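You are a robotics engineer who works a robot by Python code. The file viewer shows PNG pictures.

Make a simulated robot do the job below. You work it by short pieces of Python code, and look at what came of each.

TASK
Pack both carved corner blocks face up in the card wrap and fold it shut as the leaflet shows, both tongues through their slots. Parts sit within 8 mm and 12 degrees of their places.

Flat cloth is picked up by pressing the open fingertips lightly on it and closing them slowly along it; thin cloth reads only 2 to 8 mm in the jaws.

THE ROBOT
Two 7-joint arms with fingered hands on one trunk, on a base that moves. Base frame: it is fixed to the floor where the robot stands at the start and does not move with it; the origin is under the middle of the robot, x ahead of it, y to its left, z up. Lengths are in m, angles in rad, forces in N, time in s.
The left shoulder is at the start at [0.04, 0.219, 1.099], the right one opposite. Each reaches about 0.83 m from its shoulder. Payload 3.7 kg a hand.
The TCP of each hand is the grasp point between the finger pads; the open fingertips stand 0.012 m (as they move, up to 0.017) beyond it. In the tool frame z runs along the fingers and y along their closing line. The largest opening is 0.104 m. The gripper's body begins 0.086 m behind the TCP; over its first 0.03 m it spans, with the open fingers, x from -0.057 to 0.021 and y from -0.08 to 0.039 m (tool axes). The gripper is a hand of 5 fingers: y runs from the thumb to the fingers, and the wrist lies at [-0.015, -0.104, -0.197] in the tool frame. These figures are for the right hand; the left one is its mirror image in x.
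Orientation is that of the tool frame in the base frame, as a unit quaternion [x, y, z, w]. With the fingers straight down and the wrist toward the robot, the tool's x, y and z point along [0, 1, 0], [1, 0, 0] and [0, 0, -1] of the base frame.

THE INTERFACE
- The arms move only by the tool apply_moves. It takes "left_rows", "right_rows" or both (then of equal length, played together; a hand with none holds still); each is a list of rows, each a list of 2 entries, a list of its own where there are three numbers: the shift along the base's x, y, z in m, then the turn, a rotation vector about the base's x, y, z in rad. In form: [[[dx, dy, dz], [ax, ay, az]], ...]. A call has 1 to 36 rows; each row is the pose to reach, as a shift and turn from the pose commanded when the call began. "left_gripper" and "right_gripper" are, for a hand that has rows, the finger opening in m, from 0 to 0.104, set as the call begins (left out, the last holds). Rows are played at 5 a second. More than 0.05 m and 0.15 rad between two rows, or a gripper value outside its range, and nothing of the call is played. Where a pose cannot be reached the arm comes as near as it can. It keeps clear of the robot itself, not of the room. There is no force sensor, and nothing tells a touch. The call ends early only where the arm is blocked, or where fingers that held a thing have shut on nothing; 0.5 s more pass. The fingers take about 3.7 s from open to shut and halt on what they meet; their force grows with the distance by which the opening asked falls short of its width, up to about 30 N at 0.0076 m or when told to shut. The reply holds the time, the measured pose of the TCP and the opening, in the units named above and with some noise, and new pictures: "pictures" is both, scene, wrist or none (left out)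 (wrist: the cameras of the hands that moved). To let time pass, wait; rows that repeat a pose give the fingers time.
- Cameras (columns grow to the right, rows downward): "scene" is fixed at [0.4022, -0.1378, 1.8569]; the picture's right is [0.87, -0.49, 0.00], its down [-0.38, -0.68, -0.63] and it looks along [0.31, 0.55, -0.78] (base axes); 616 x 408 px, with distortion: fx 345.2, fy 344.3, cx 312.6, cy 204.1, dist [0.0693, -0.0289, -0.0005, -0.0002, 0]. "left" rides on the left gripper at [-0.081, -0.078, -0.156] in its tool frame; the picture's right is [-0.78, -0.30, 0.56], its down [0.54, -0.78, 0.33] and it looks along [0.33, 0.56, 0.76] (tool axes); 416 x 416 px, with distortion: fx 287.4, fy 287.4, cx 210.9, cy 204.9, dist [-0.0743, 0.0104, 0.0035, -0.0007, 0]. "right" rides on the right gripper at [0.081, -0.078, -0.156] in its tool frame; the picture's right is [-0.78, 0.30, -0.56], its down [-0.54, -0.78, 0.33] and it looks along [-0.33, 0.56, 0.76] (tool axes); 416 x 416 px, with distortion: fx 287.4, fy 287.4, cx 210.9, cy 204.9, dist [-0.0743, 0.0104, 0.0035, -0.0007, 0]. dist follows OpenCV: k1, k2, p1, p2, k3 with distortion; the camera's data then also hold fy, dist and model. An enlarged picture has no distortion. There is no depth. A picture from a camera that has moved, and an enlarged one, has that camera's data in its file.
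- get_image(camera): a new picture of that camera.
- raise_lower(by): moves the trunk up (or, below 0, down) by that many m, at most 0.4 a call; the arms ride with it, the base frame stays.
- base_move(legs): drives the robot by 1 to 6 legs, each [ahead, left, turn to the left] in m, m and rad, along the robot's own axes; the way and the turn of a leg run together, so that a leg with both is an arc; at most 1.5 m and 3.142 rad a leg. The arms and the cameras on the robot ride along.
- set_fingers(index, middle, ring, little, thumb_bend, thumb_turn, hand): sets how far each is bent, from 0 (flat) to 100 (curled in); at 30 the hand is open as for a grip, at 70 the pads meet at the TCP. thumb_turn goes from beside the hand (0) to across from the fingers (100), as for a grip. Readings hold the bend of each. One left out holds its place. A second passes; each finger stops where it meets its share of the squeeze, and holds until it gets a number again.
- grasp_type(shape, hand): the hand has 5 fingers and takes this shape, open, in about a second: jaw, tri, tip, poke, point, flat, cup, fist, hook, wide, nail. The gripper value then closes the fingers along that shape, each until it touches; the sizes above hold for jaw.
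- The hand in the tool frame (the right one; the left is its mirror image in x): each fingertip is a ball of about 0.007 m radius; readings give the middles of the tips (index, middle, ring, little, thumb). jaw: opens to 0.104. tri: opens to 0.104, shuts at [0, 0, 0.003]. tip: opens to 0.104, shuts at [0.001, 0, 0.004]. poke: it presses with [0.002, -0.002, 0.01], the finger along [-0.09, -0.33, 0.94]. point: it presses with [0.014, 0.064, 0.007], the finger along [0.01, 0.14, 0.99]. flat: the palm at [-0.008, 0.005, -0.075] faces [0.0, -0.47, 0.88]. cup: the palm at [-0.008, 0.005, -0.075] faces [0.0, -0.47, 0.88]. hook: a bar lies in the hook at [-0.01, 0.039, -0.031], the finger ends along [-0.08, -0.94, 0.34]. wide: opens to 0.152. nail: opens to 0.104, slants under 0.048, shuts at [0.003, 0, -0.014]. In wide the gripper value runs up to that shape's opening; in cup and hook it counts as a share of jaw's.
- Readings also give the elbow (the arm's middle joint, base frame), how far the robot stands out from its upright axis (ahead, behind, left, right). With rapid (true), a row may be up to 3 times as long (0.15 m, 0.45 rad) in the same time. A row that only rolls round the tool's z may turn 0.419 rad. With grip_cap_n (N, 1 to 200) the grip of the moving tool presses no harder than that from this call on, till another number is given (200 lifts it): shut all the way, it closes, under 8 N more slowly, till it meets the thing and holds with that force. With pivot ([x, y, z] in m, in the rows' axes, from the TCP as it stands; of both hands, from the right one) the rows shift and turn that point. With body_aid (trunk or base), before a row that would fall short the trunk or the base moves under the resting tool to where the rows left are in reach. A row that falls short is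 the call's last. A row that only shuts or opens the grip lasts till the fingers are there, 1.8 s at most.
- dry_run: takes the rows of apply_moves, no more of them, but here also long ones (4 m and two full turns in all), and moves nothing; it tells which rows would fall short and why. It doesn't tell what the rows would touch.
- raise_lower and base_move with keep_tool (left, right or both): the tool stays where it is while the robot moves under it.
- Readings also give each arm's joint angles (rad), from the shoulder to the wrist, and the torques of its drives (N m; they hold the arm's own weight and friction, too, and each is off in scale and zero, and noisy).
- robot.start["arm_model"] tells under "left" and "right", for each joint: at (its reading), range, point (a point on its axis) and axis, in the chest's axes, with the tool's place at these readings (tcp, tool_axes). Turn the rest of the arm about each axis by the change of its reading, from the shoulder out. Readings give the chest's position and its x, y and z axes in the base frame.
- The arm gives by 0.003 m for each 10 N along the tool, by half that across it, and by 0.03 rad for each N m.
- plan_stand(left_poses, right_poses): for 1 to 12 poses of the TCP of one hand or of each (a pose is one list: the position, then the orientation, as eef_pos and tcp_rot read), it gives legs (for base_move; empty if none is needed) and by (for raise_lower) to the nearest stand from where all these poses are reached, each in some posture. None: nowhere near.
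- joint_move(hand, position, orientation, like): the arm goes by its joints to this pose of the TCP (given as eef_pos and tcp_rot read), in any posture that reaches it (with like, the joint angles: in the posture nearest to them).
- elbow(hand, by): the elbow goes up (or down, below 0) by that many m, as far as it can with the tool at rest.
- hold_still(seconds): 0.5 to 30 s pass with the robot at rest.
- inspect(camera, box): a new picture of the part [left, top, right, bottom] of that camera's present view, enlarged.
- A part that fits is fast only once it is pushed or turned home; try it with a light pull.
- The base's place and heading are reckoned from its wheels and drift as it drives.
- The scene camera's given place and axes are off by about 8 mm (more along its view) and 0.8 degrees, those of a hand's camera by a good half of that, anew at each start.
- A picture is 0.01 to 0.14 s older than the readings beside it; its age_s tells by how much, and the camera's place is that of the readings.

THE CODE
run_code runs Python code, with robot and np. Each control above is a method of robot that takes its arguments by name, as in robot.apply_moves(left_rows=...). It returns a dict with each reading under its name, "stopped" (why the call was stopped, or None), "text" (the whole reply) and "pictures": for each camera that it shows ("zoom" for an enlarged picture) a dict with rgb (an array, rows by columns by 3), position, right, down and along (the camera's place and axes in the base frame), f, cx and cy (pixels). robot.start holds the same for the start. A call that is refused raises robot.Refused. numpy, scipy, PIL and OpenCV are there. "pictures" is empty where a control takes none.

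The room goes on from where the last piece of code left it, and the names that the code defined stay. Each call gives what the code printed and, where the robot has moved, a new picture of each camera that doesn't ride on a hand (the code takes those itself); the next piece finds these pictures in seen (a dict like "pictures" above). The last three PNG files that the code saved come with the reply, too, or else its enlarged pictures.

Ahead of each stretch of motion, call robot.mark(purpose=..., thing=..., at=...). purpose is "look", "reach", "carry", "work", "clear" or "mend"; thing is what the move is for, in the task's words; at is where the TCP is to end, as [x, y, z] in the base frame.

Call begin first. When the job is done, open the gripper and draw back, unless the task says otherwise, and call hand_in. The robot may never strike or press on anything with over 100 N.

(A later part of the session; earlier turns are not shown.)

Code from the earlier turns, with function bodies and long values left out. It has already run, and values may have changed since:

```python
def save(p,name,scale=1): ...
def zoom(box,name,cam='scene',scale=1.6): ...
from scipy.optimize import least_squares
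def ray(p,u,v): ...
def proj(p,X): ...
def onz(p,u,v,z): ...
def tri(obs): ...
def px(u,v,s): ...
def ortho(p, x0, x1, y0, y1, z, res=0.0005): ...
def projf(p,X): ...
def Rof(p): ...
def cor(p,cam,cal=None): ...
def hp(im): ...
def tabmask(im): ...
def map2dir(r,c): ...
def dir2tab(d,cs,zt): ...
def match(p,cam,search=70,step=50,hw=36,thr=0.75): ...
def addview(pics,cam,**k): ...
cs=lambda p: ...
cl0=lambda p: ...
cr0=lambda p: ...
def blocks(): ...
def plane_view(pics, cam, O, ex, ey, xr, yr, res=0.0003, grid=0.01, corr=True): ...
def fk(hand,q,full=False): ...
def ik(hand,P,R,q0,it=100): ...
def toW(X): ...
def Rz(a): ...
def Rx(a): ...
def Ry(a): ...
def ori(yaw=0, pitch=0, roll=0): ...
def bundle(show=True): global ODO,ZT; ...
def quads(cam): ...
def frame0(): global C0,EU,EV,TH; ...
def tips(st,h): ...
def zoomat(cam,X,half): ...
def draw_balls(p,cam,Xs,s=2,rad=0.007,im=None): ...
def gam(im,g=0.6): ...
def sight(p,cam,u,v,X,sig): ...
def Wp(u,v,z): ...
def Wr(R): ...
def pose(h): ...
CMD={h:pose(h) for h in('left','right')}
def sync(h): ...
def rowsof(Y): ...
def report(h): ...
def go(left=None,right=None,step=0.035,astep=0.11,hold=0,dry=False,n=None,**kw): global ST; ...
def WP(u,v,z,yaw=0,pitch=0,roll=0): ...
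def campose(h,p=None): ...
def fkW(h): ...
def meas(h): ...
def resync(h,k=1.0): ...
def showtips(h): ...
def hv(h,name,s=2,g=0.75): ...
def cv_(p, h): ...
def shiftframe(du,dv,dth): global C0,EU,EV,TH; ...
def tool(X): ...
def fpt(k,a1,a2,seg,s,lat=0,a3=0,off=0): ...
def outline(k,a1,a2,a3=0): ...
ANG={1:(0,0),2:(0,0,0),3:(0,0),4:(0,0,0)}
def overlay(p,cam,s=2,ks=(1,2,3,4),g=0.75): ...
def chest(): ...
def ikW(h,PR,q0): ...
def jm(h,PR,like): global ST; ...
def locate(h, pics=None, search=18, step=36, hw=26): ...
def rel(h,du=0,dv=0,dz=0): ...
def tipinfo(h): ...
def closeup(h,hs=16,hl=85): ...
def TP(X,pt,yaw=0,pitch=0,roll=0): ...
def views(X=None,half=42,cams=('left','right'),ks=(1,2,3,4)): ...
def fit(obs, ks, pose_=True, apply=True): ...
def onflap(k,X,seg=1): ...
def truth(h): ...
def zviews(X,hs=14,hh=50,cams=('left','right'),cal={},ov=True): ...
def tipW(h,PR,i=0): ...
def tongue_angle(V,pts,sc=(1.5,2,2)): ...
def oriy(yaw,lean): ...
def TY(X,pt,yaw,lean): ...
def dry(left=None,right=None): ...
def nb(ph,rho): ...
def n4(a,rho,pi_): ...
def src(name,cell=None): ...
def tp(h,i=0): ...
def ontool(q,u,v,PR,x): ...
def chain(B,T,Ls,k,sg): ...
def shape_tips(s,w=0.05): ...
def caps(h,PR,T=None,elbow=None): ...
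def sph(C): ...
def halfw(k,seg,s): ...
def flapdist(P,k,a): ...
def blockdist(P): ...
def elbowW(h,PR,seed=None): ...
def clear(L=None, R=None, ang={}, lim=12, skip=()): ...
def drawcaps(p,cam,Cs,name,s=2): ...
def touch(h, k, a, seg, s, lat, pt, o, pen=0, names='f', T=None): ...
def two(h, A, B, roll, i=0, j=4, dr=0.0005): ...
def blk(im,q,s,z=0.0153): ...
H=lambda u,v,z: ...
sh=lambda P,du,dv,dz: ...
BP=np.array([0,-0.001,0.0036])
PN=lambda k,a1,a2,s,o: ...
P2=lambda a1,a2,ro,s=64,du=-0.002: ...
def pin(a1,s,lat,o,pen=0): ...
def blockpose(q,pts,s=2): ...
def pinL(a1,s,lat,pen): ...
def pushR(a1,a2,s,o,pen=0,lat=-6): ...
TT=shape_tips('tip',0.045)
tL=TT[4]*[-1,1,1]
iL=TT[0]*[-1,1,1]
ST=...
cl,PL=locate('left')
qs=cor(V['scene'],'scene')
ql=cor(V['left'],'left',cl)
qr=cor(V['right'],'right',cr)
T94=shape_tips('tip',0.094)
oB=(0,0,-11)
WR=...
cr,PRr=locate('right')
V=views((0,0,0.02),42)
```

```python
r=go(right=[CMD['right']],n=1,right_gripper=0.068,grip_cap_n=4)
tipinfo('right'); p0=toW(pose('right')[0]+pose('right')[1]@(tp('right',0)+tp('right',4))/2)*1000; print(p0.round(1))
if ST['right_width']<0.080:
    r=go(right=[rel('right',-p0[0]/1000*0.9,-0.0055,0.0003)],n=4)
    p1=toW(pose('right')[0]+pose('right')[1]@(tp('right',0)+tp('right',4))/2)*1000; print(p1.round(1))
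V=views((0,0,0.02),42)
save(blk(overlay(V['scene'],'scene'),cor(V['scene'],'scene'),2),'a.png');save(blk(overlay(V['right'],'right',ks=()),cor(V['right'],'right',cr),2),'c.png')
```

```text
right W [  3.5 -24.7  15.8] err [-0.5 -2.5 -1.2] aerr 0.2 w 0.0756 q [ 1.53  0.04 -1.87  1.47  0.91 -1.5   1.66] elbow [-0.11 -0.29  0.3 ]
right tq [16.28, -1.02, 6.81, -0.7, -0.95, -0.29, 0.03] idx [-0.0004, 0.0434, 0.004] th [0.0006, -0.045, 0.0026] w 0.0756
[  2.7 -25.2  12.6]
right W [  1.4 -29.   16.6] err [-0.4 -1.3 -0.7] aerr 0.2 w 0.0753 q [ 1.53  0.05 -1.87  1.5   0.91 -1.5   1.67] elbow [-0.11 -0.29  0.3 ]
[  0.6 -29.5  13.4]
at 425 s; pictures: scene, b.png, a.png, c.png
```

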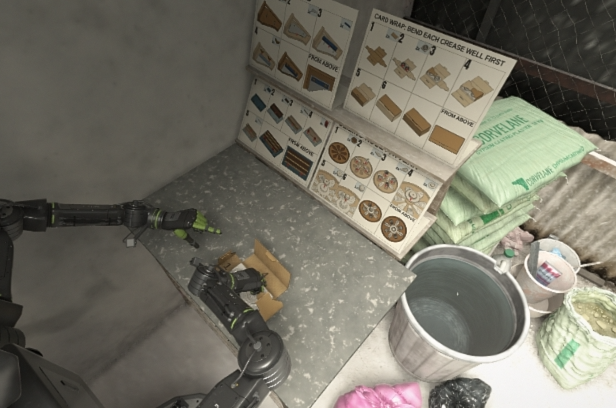

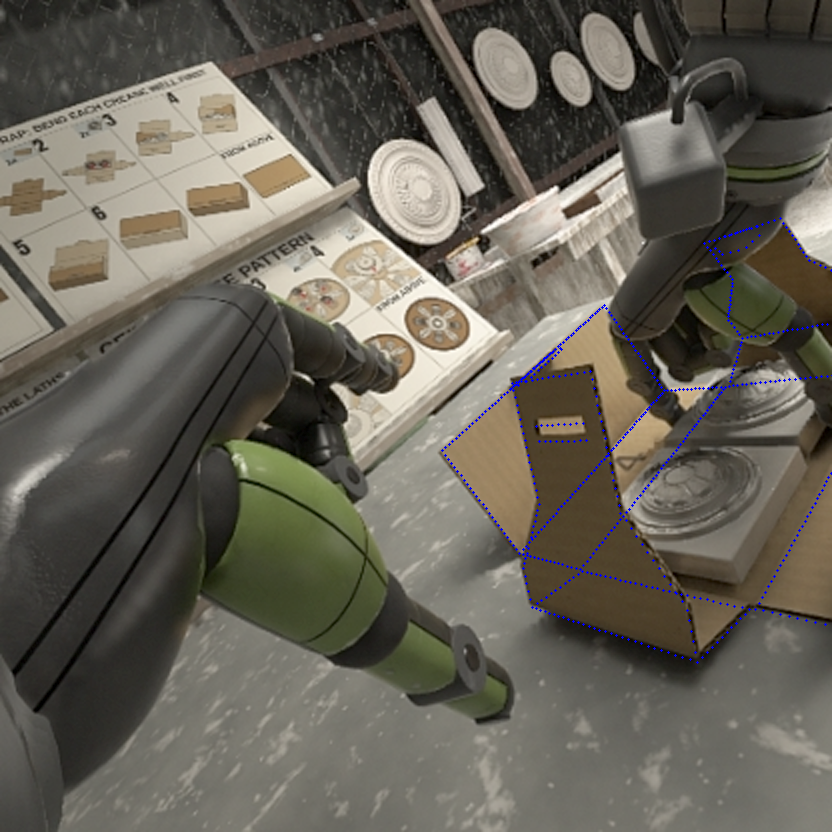

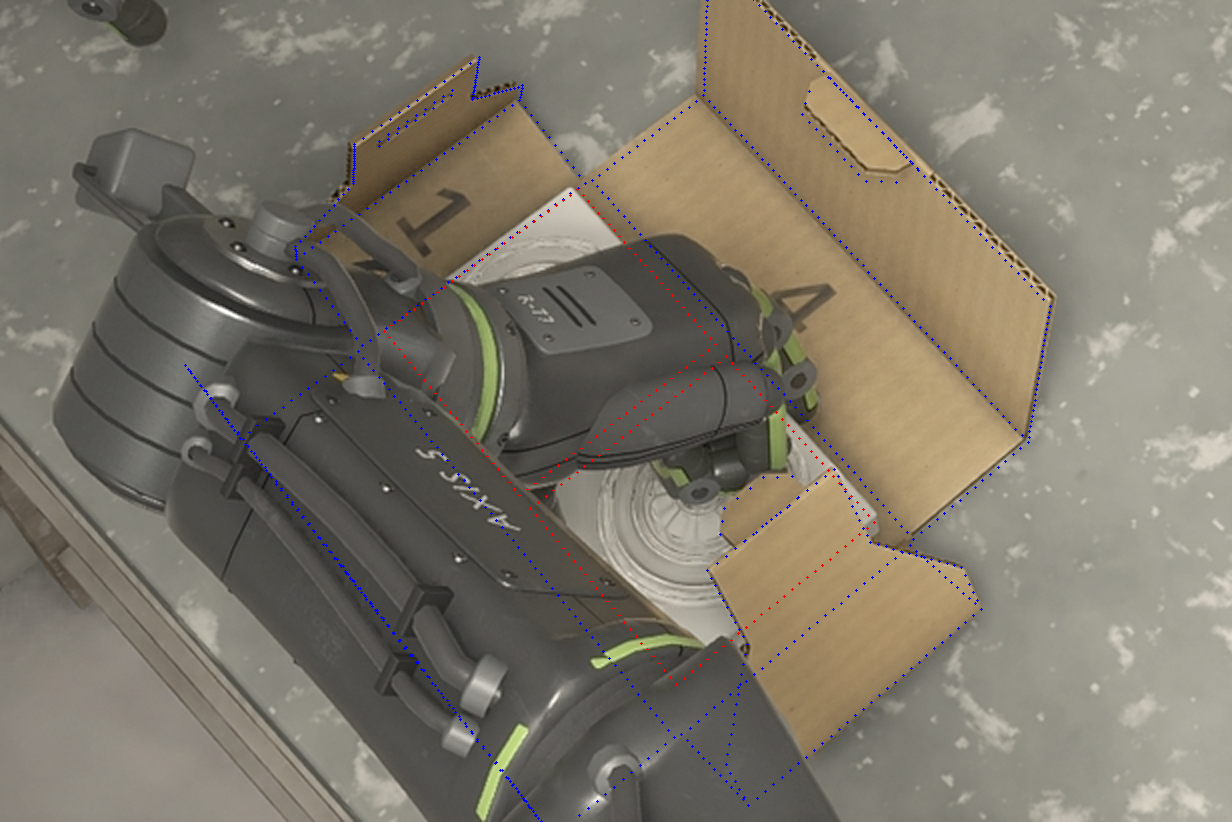

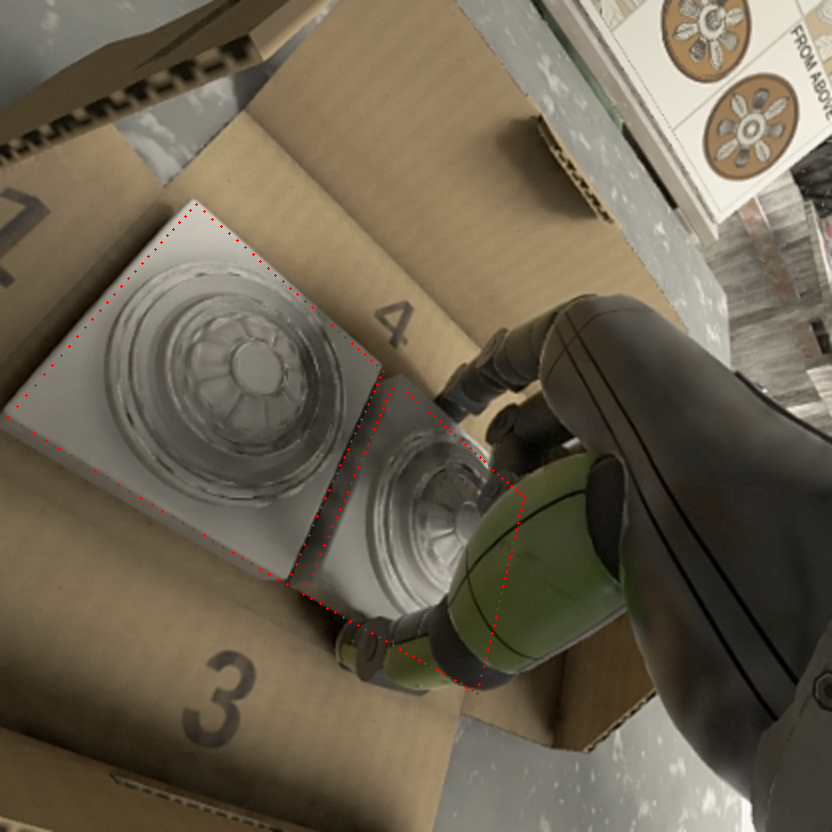

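```python
robot.mark(purpose='clear',thing='right corner block',at=Wp(0,-0.10,0.14).tolist())
r=go(right=[CMD['right']],n=1,right_gripper=0.094)
if not r['stopped'] and ST['right_width']>0.088:
    WR=[TP([0.001,-0.022,0.04],BP,*oB),TP([0.001,-0.018,0.085],BP,3,3,-8),TP([0.0,-0.050,0.130],BP,14,12,0),TP([-0.003,-0.115,0.135],BP,27,24,4)]
    r=go(right=WR,step=0.018,grip_cap_n=20)
V=views((0,0,0.03),48)
save(blk(overlay(V['scene'],'scene'),cor(V['scene'],'scene'),2),'a.png')
```

```text
right W [  1.6 -28.   17.2] err [-0.4 -0.3 -0.1] aerr 0.2 w 0.0927 q [ 1.53  0.05 -1.87  1.5   0.91 -1.5   1.67] elbow [-0.11 -0.29  0.3 ]
right W [  -4.1 -118.7  138.3] err [-0.1 -3.3 -0.4] aerr 0.4 w 0.0927 q [ 1.67  0.77 -1.85  2.23  0.38 -1.07  1.62] elbow [-0.16 -0.51  0.34]
at 429 s; pictures: scene, b.png, c.png, a.png
```

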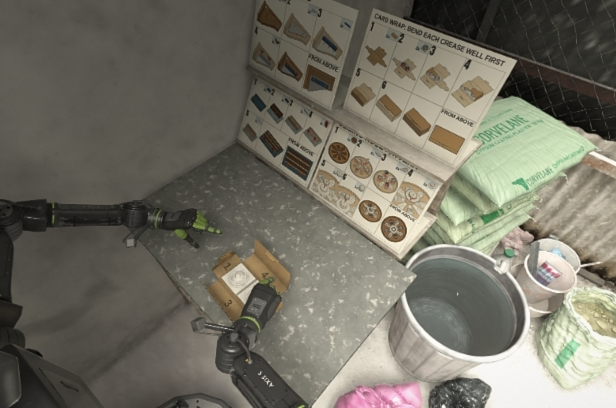

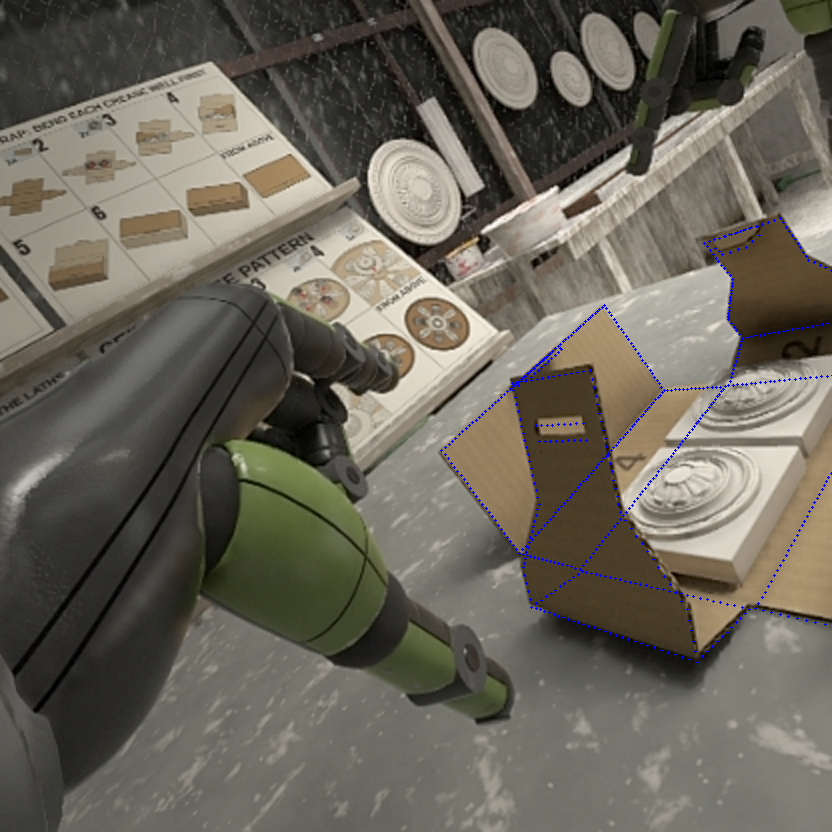

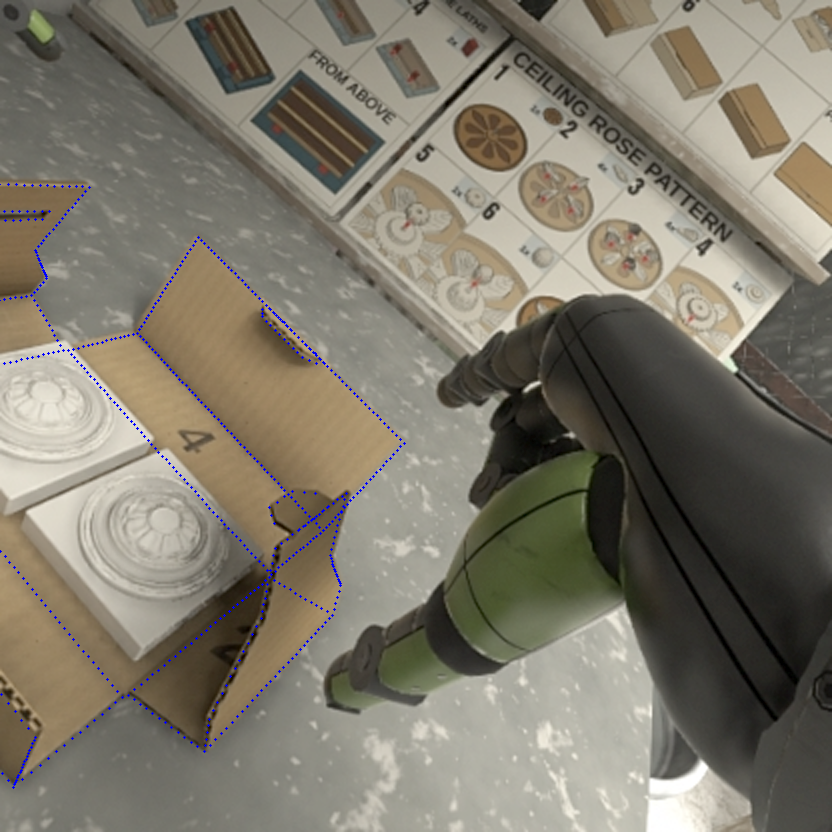

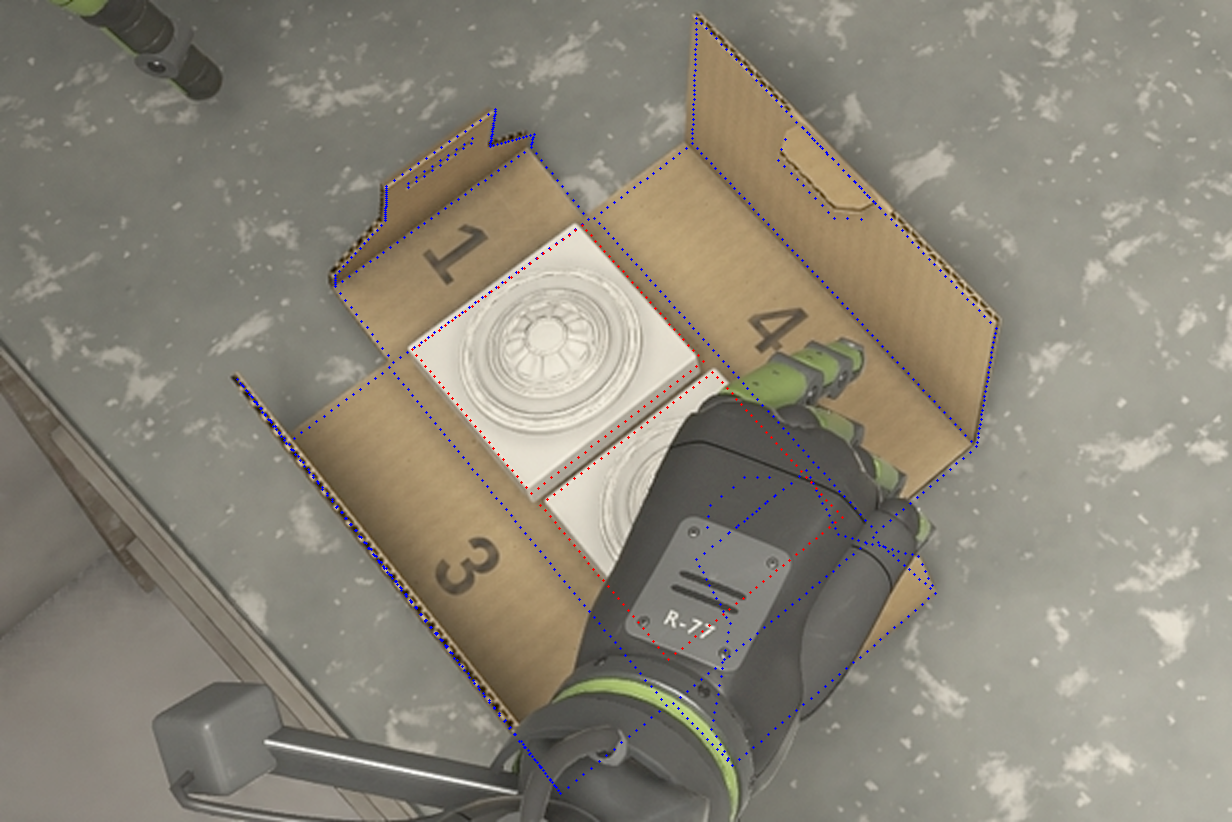

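```python
tR=TT[4].copy(); iR=TT[0].copy()
def vpose(h,k,a1,a2,sw,lat,yaw,roll,gap=0,pitch=None,tgap=0,zmin=0.013,th=None,ix=None):
    # thumb on the wall's outer face, index on (gap over) the top's outer face
    th=(tL if h=='left' else tR) if th is None else th; ix=(iL if h=='left' else iR) if ix is None else ix
    X=fpt(k,a1,a2,0,sw,lat,0,-8.6-tgap); X[2]=max(X[2],zmin)
    o=fpt(k,a1,a2,1,0,0); n=(fpt(k,a1,a2,1,0,0,0,1)-o)*1000
    if pitch is None: pitch=least_squares(lambda p:[((X+ori(yaw,p[0],roll)@(ix-th)-o)@n)*1000+8.2+gap],[30]).x[0]
    P=TP(X,th,yaw,pitch,roll); I=toW(P[0]+P[1]@ix)
    return P,(round(pitch,1),(X*1000).round(0),(I*1000).round(0))
STG=[((16,96,30,24),(23,89,33,19,0)),((33,106,31,0),(36,97,34,0,0)),((50,112,31,0),(48,92,33,0,2)),((66,113,30,0),(58,89,33,0,5)),((84,97,30,0),(68,89,33,0,6)),((87,95,30,0),(82,89,33,0,8))]
CL=[];CR=[]
for (a1,a2,s,tg),(b1,b2,s2,tg2,g) in STG:
    if tg:
        L=TP(fpt(1,a1,a2,1,45,-14,0,-8.2-3),iL,-47,44,-5); R=TP(fpt(2,b1,b2,1,41,14,0,-8.2-3),iR,47,44,5); il=(toW(L[0]+L[1]@tL)*1000).round(0); ir=(toW(R[0]+R[1]@tR)*1000).round(0)
    else:
        L,il=vpose('left',1,a1,a2,s,18,-47,-5); R,ir=vpose('right',2,b1,b2,s2,-18,47,5,g)
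    CL.append(L);CR.append(R); print(il,ir); clear((L,TT),(R,TT),{1:(a1,a2),2:(b1,b2,90)},7)
```

```text
[-18. 148.  16.] [ -18. -151.   18.]
L-F1: f02 3 | R-F2: f02 3 | hands f02/f02 227
(np.float64(47.5), array([-18., 120.,  13.]), array([12., 93., 57.])) (np.float64(53.5), array([ -18., -122.,   14.]), array([  9., -99.,  62.]))
L-table: t2 5 | L-F1: f02 0,t1 6,t2 -2 | R-table: t1 6,t2 6 | R-F2: f02 0,t2 -1 | hands f02/f02 178
(np.float64(30.5), array([-18., 116.,  19.]), array([19., 80., 50.])) (np.float64(49.3), array([ -18., -118.,   20.]), array([ 12., -92.,  65.]))
L-F1: f02 0,t2 -1 | R-F2: f02 2,t2 -1 | hands f01/f02 156
(np.float64(19.0), array([-18., 109.,  25.]), array([22., 69., 45.])) (np.float64(45.8), array([ -18., -114.,   25.]), array([ 13., -86.,  67.]))
L-F1: f02 0,t2 -1 | R-F2: f02 5,t2 -1 | hands f01/f02 137
(np.float64(15.8), array([-18., 101.,  30.]), array([22., 60., 46.])) (np.float64(38.4), array([ -18., -110.,   29.]), array([ 16., -77.,  66.]))
L-F1: f02 0,t2 -1 | R-F2: f02 6,t2 -1 | hands f00/f01 118
(np.float64(14.8), array([-18.,  99.,  31.]), array([23., 58., 46.])) (np.float64(29.8), array([ -18., -102.,   33.]), array([ 19., -66.,  62.]))
L-F1: f02 0,t2 -1 | R-F2: t2 -1 | hands f00/f01 102
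at 429 s; pictures: none, as the robot has not moved
```

```python
WL=[sh(CL[0],-0.004,0.036,0.055),sh(CL[0],-0.002,0.028,0.020),sh(CL[0],0,0.003,0.002)]
WR=[WP(-0.004,-0.168,0.108,40,37,5),sh(CR[0],-0.002,-0.028,0.020),sh(CR[0],0,-0.003,0.002)]
for l,w in zip(WL,WR): clear((l,shape_tips('tip',0.07)),(w,shape_tips('tip',0.07)),{},7)
r=go(left=WL,right=WR,n=15,dry=True)
if 'every row' in r['text']:
    robot.mark(purpose='reach',thing='flaps 1 and 2 of the card wrap',at=CL[0][0].tolist())
    r=go(left=WL,right=WR,n=15,left_gripper=0.045,right_gripper=0.045)
    cl,PL=locate('left'); cr,PRr=locate('right')
    print(tipW('left',PL,4),tipW('left',PL,0),tipW('right',PRr,4),tipW('right',PRr,0)); tipinfo('left'); tipinfo('right')
    V=views((0,0,0.03),50)
```

```text
hands f02/f02 281
hands f02/f02 271
L-table: t2 1 | L-F1: f02 4 | R-table: t2 3 | R-F2: f02 4 | hands f02/f02 221
15 rows every row is in reach
left fingertips at the last pose, as now bent (base frame): [[0.462, 0.48, 0.92], [0.402, 0.532, 0.913], [0.405, 0.549, 0.915], [0.407, 0.562, 0.919], [0.388, 0.522, 0.841]]
right fingertips at the last pose, as now bent (base frame): [[0.506, 0.257, 0.916], [0.474, 0.187, 0.912], [0.483, 0.171, 0.914], [0.49, 0.16, 0.917], [0.46, 0.192, 0.841]]
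left W [ -1.6 141.   45.6] err [0.5 2.1 4. ] aerr 0.7 w 0.0459 q [ 1.44  1.02 -2.08  1.51  0.66  0.62  0.77] elbow [-0.36  0.38  0.29]
right W [  -4.  -144.1   43.6] err [-0.9 -2.7  0.3] aerr 0.5 w 0.0449 q [ 0.98  1.   -1.6   2.01 -0.88 -0.45  2.1 ] elbow [-0.23 -0.57  0.22]
left 42 true TCP [ -3.3 141.6  43.6]
right 54 true TCP [  -4.6 -144.9   41.5]
[-18.8 155.3  19.5] [ 15.  124.7  61.6] [ -19.8 -157.9   18.3] [  12.5 -128.9   59. ]
left tq [9.29, 1.63, 7.2, 0.66, 0.57, 1.0, 0.03] idx [0.0001, 0.0305, 0.0039] th [0.0005, -0.0315, 0.0034] w 0.0459
right tq [10.27, 2.99, 6.62, 2.96, -0.48, -0.59, -0.05] idx [-0.0003, 0.029, 0.0036] th [0.0004, -0.0305, 0.003] w 0.0449
at 432 s; pictures: scene, a.png, b.png, c.png
```

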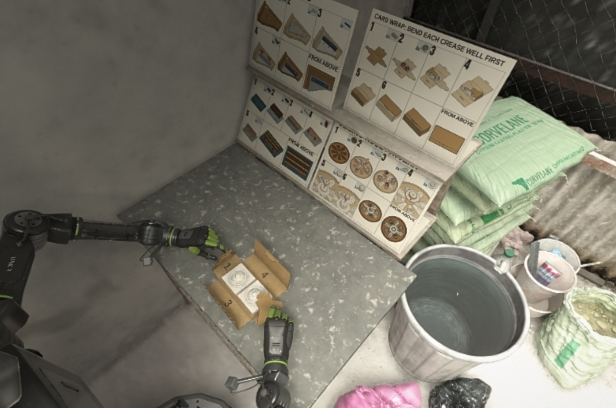

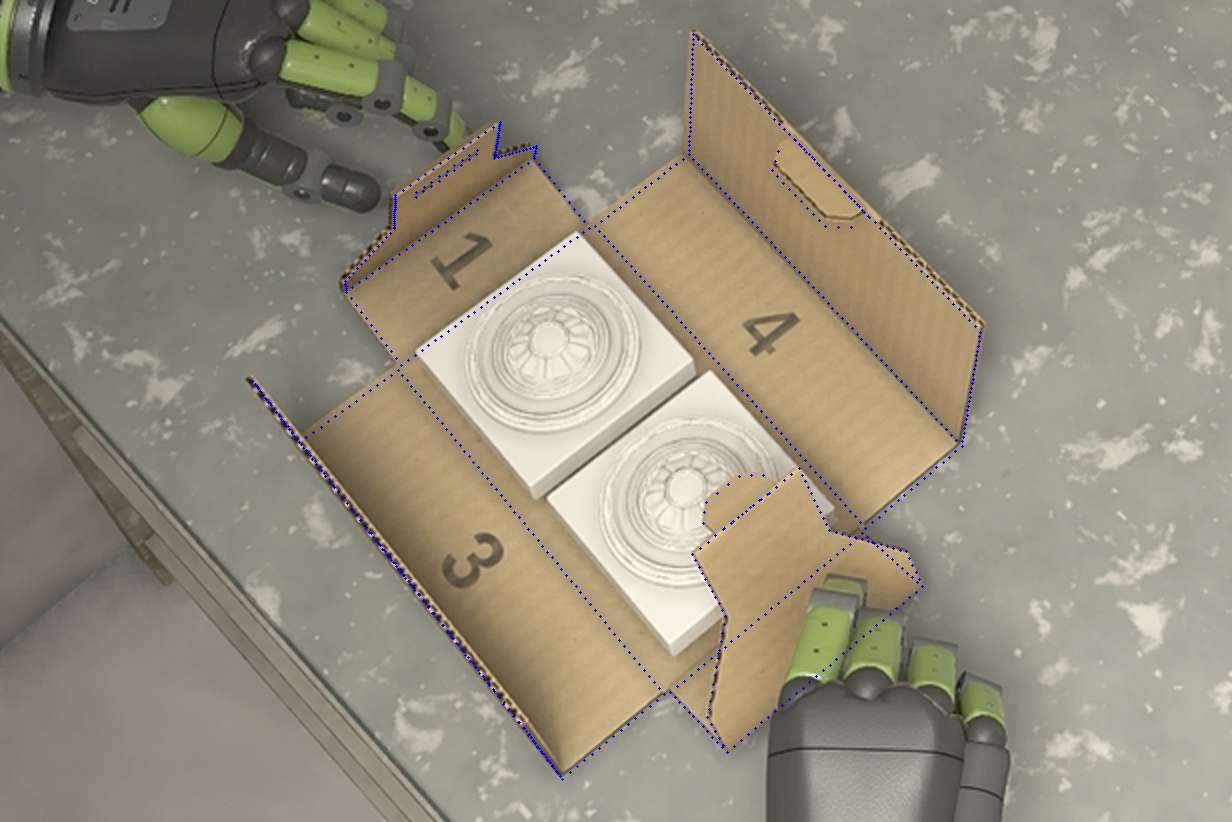

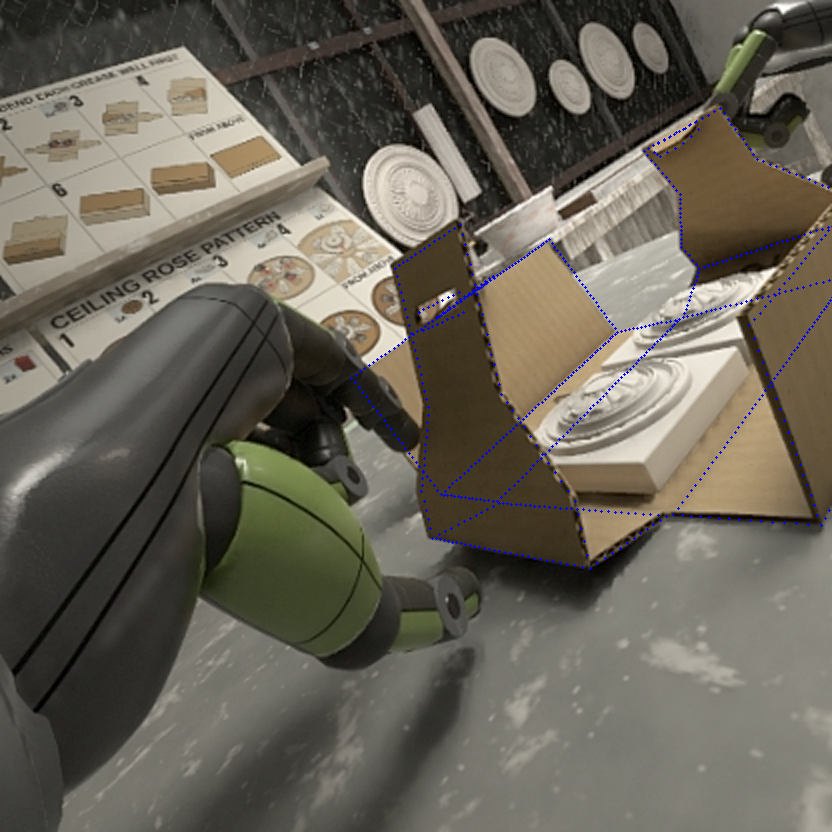

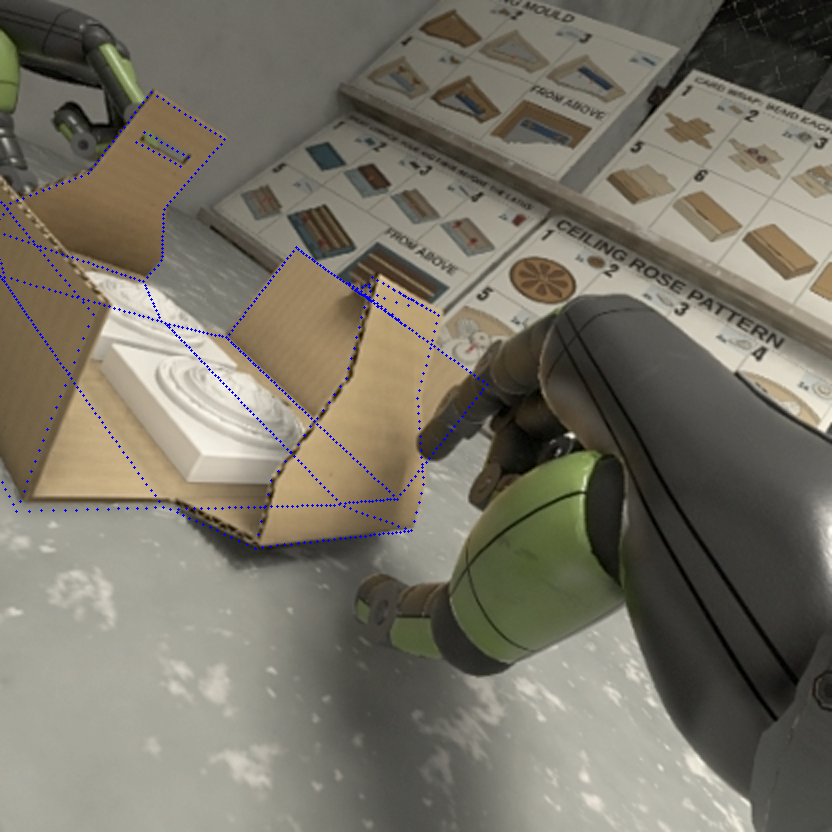

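```python
tL,iL,tR,iR=tp('left',4),tp('left',0),tp('right',4),tp('right',0)
dL=np.array([0.0005,-0.003,-0.001]); dR=np.array([0.0015,0.003,0.001])
CL=[sh(vpose('left',1,a1,a2,s,18,-47,-5,pitch=p,zmin=0.014)[0],*dL) for a1,a2,s,p in[(34,106,32,44),(50,112,31,None),(66,112,30,None),(84,97,30,None)]]
CR=[sh(vpose('right',2,a1,90,s,-18,47,5,pitch=p,zmin=0.014)[0],*dR) for a1,s,p in[(35,35,45),(47,34,45),(58,33,43),(66,33,39)]]
robot.mark(purpose='work',thing='flaps 1 and 2 of the card wrap',at=CL[3][0].tolist())
r=go(left=CL[:3],right=CR[:3],n=15)
V=views((0,0,0.03),44)
tipinfo('left'); tipinfo('right')
```

```text
left W [ 1.  89.3 41.2] err [-2.2  3.   3.4] aerr 0.3 w 0.0452 q [ 1.87  0.73 -2.48  1.64  0.56  0.29  1.16] elbow [-0.29  0.33  0.38]
right W [  -0.5 -100.2   47.7] err [ 0.9 -2.1 -0.8] aerr 0.5 w 0.045 q [ 1.08  0.87 -1.68  2.   -0.67 -0.54  1.95] elbow [-0.2  -0.54  0.21]
left tq [10.97, -1.79, 7.31, -0.64, 0.37, 0.89, 0.09] idx [0.0001, 0.0305, 0.0039] th [0.0001, -0.0302, 0.0025] w 0.0452
right tq [11.69, 0.26, 7.46, 2.54, -0.66, -0.32, 0.03] idx [-0.0003, 0.029, 0.0036] th [0.0004, -0.0305, 0.003] w 0.045
at 437 s; pictures: scene, a.png, b.png, c.png
```

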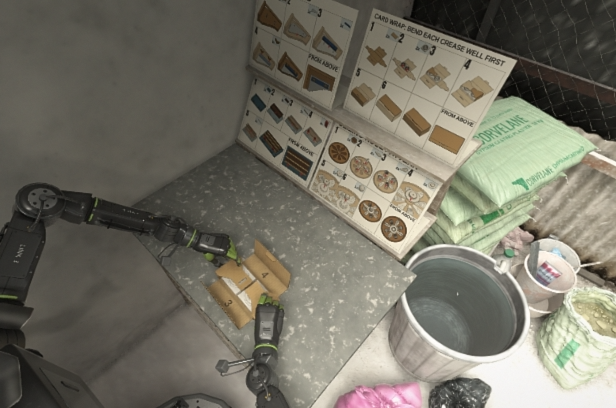

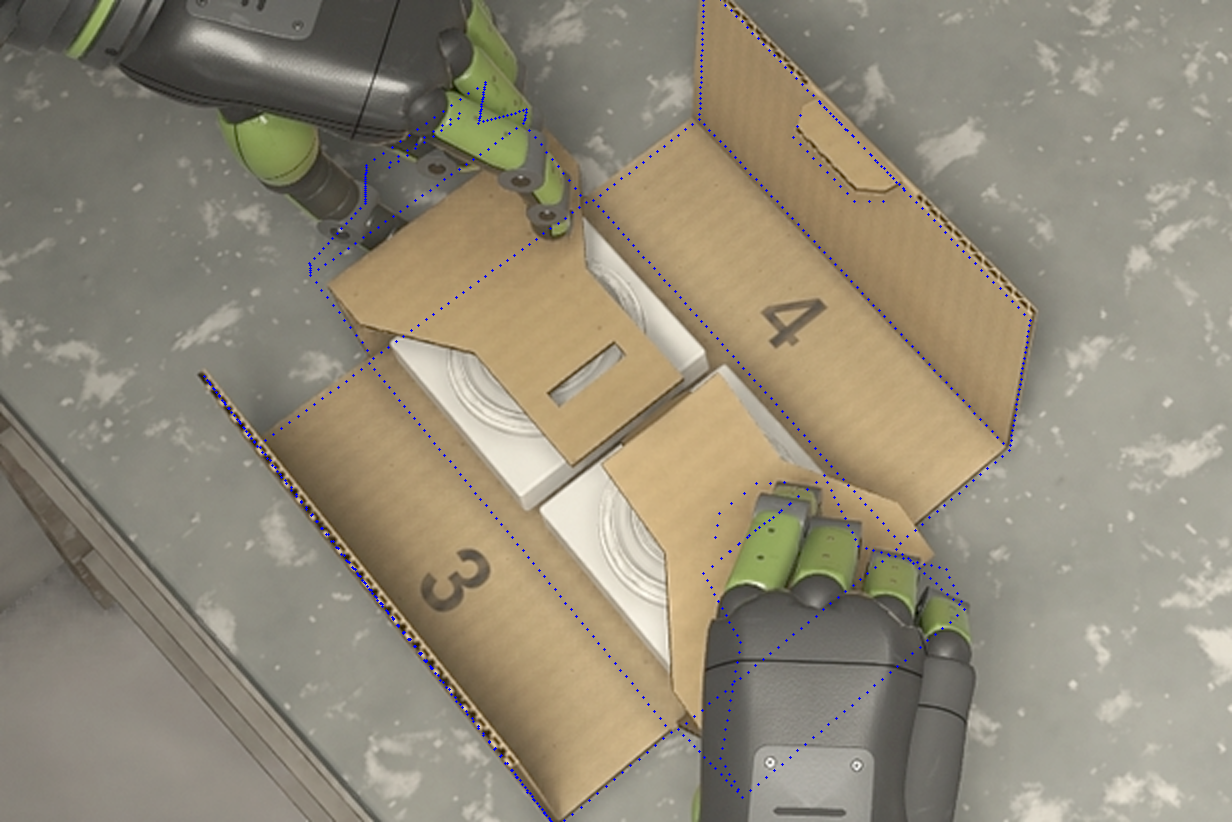

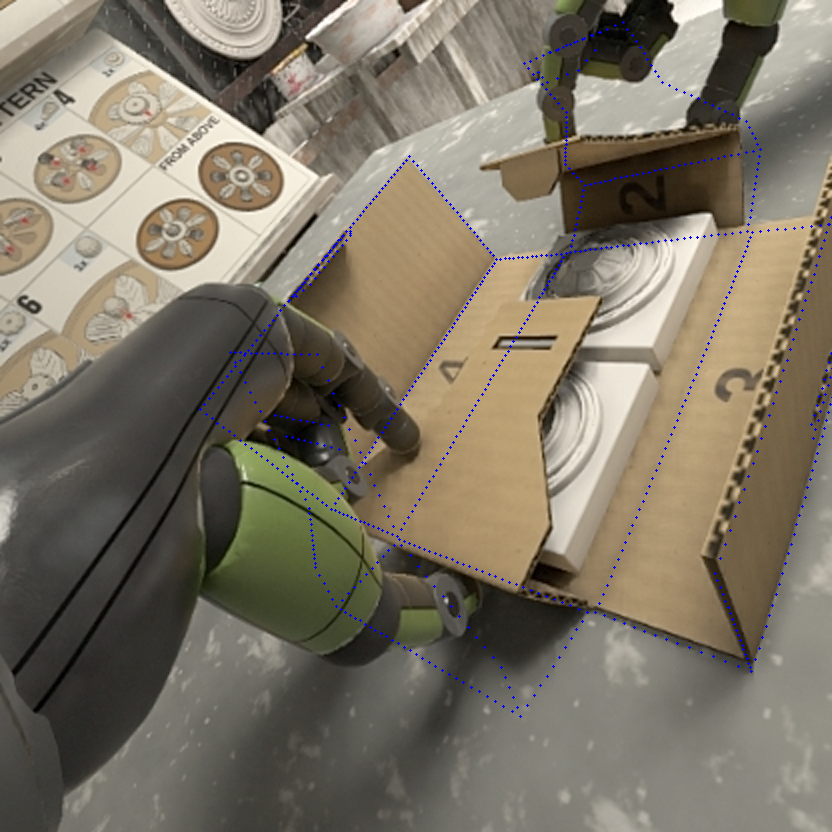

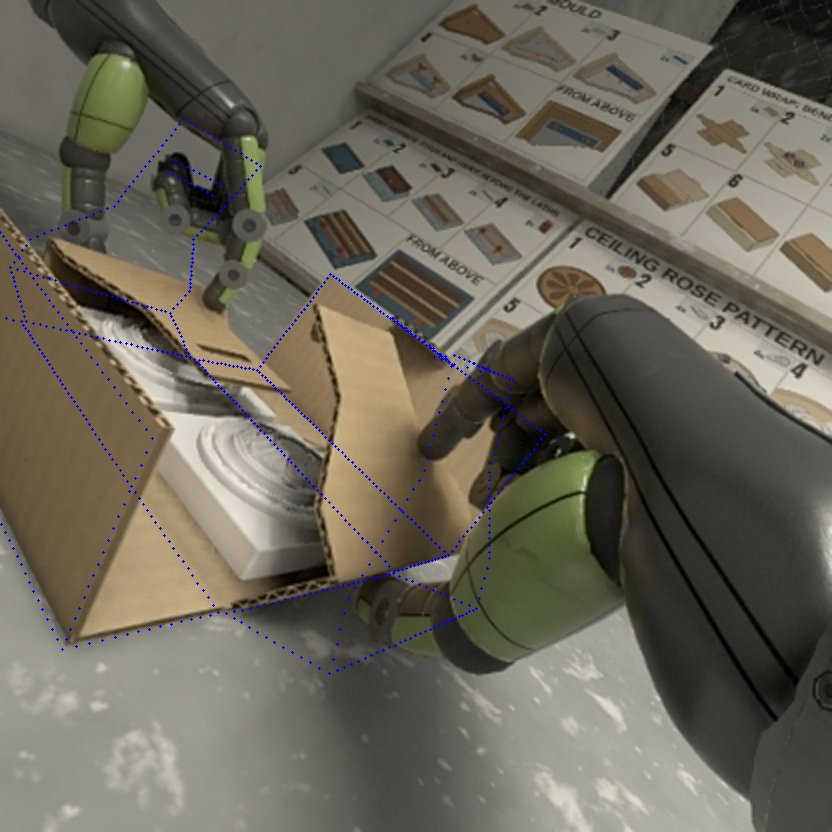

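```python
dL=np.array([0.0015,-0.003,-0.0015])
WL=[sh(vpose('left',1,a1,a2,s,18,-47,-5)[0],*dL) for a1,a2,s in[(80,100,30),(85,96,30)]]
WR=[sh(vpose('right',2,a1,90,s,-18,47,5,pitch=p)[0],*dR) for a1,s,p in[(66,33,39),(79,33,31)]]
r=go(left=WL,right=WR,n=8)
V=views((0,0,0.03),44)
```

```text
left W [ 4.6 78.6 42.5] err [0.1 2.3 2. ] aerr 0.7 w 0.045 q [ 1.93  0.64 -2.55  1.63  0.53  0.27  1.27] elbow [-0.28  0.31  0.4 ]
right W [  0.1 -85.9  51.1] err [-1.3 -1.8 -0. ] aerr 0.4 w 0.045 q [ 1.38  0.78 -1.89  2.   -0.17 -0.56  1.72] elbow [-0.16 -0.51  0.27]
at 439 s; pictures: scene, a.png, b.png, c.png
```

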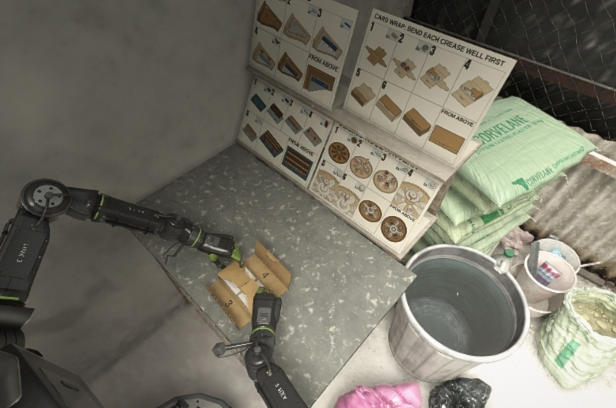

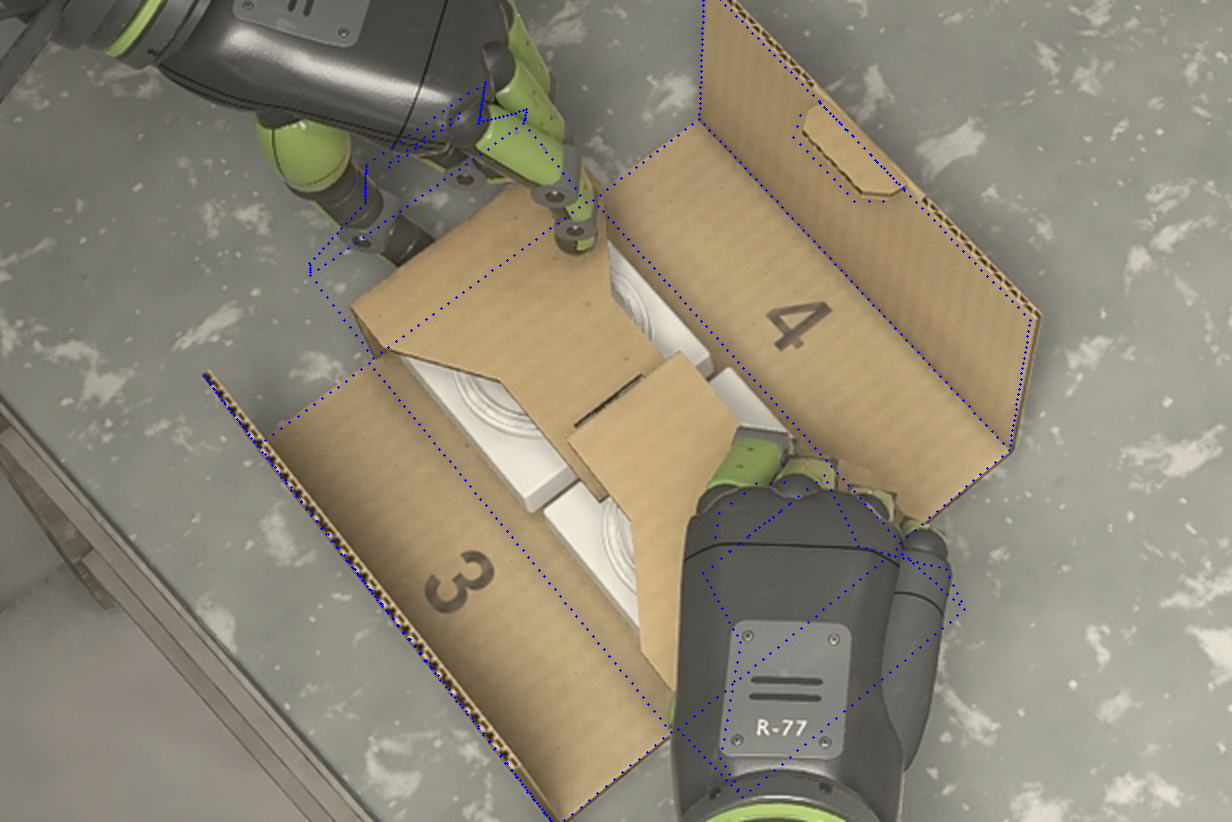

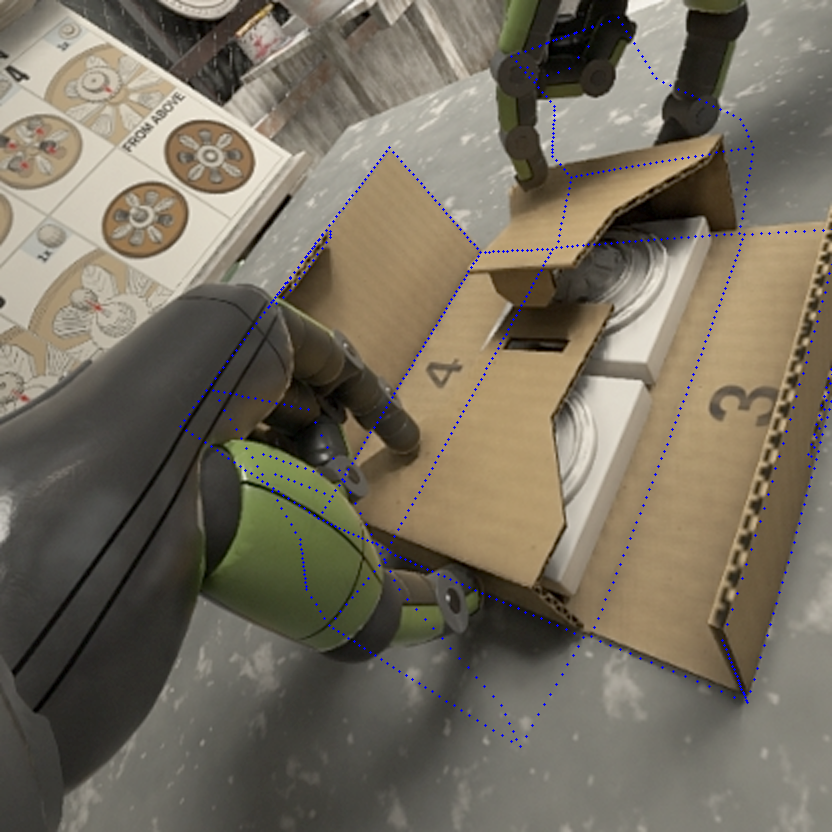

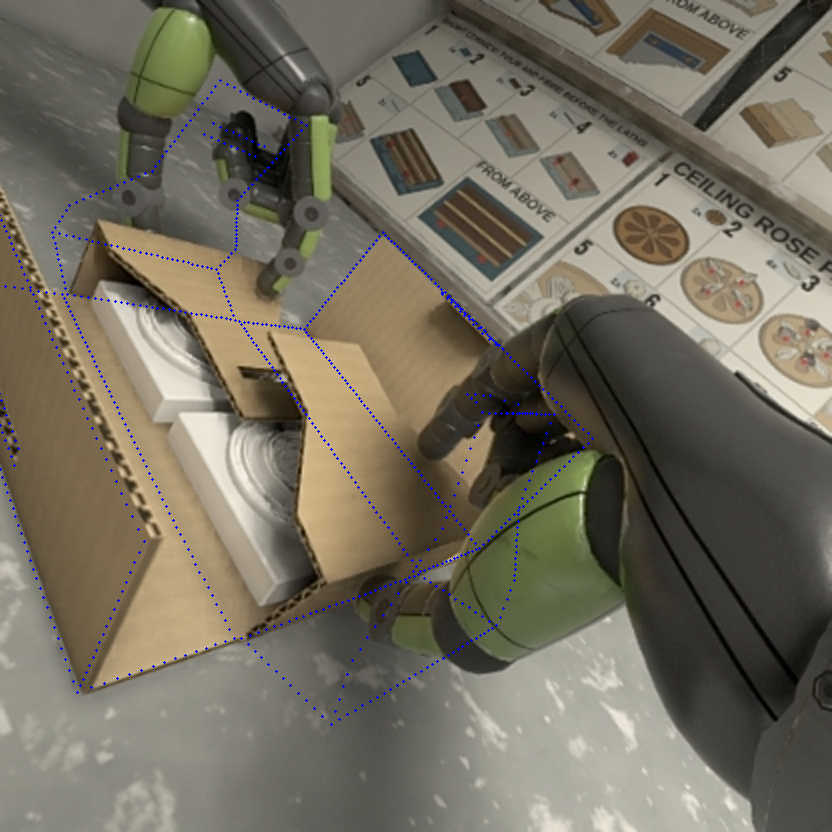

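```python
cl,PL=locate('left'); cr,PRr=locate('right')
qs=cor(V['scene'],'scene'); ql=cor(V['left'],'left',cl); qr=cor(V['right'],'right',cr)
ANG[1]=(82,97); ANG[2]=(77,88,90)
x=fit([(qs,2,351,303,1,1,0,45.4,-1),(qs,2,500,380,1,1,55,23.2,-1),(qs,2,600,501,1,1,111,23.2,-1),(qs,2,611,296,1,1,55,-23.2,-1),(ql,2,611,305,1,1,111,23.2,-1),(ql,2,533,587,1,1,0,45.4,-1),(qr,2,100,221,1,1,0,45.4,-1),(qr,2,243,418,1,1,111,23.2,-1),
(qs,2,682,351,2,1,89,23.2,-1),(qs,2,568,439,2,1,89,-23.2,-1),(qs,2,630,519,2,1,55,-23.2,-1),(ql,2,575,266,2,1,89,-23.2,-1),(ql,2,472,268,2,1,89,23.2,-1),(ql,2,721,135,2,1,0,-45.4,-1),(qr,2,324,582,2,1,0,-45.4,-1),(qr,2,273,333,2,1,89,-23.2,-1),(qr,2,357,344,2,1,89,23.2,-1),
(qs,2,1013,451,4,1,0,-88.4,0),(qs,2,1040,315,4,1,78.2,-88.4,0),(qs,2,206,372,3,1,59.4,-88.4,0),(qr,2,88,691,3,1,0,88.4,0),(ql,2,746,694,3,1,0,-88.4,0)],[1,2])
def slotinfo():
    X=Wp(*fpt(2,*ANG[2][:2],2,15.7,0,ANG[2][2])); print('tongue tip',(toW(X)*1000).round(1),'on top 1',onflap(1,X),'root',onflap(1,Wp(*fpt(2,*ANG[2][:2],2,0,0,90))))
slotinfo()
print(onflap(1,PL[0]+PL[1]@tp('left',4),0),onflap(1,PL[0]+PL[1]@tp('left',0),1),onflap(2,PRr[0]+PRr[1]@tp('right',4),0),onflap(2,PRr[0]+PRr[1]@tp('right',0),1))
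Z=zviews((0,0,0.043),14,45,cal={'left':cl,'right':cr})
```

```text
left 148 true TCP [ 3.  78.3 42. ]
right 80 true TCP [ -0.3 -87.5  48.7]
shift [ 0.93 -0.59  0.07] {1: [88.7, 96.9], 2: [78.5, 89.3, 90.0]} res mm [0.4 0.3 0.  0.7 0.7 0.7 0.8 0.4 0.4 0.2 0.5 1.3 2.1 0.8 0.3 1.  1.4 0.9 2.5 1.3 1.2 0.5]
frame [0.4567 0.3632 0.8385] 11.832159443965606
tongue tip [-0.  -7.1 44.4] on top 1 [ 96.3   0.  -14.7] root [ 98.1   0.  -30.3]
[30.9 18.1 -9. ] [ 32.4 -23.4 -10.2] [ 31.6 -19.5  -8.2] [ 32.6  17.9 -12.9]
at 439 s; pictures: a.png, b.png, c.png
```

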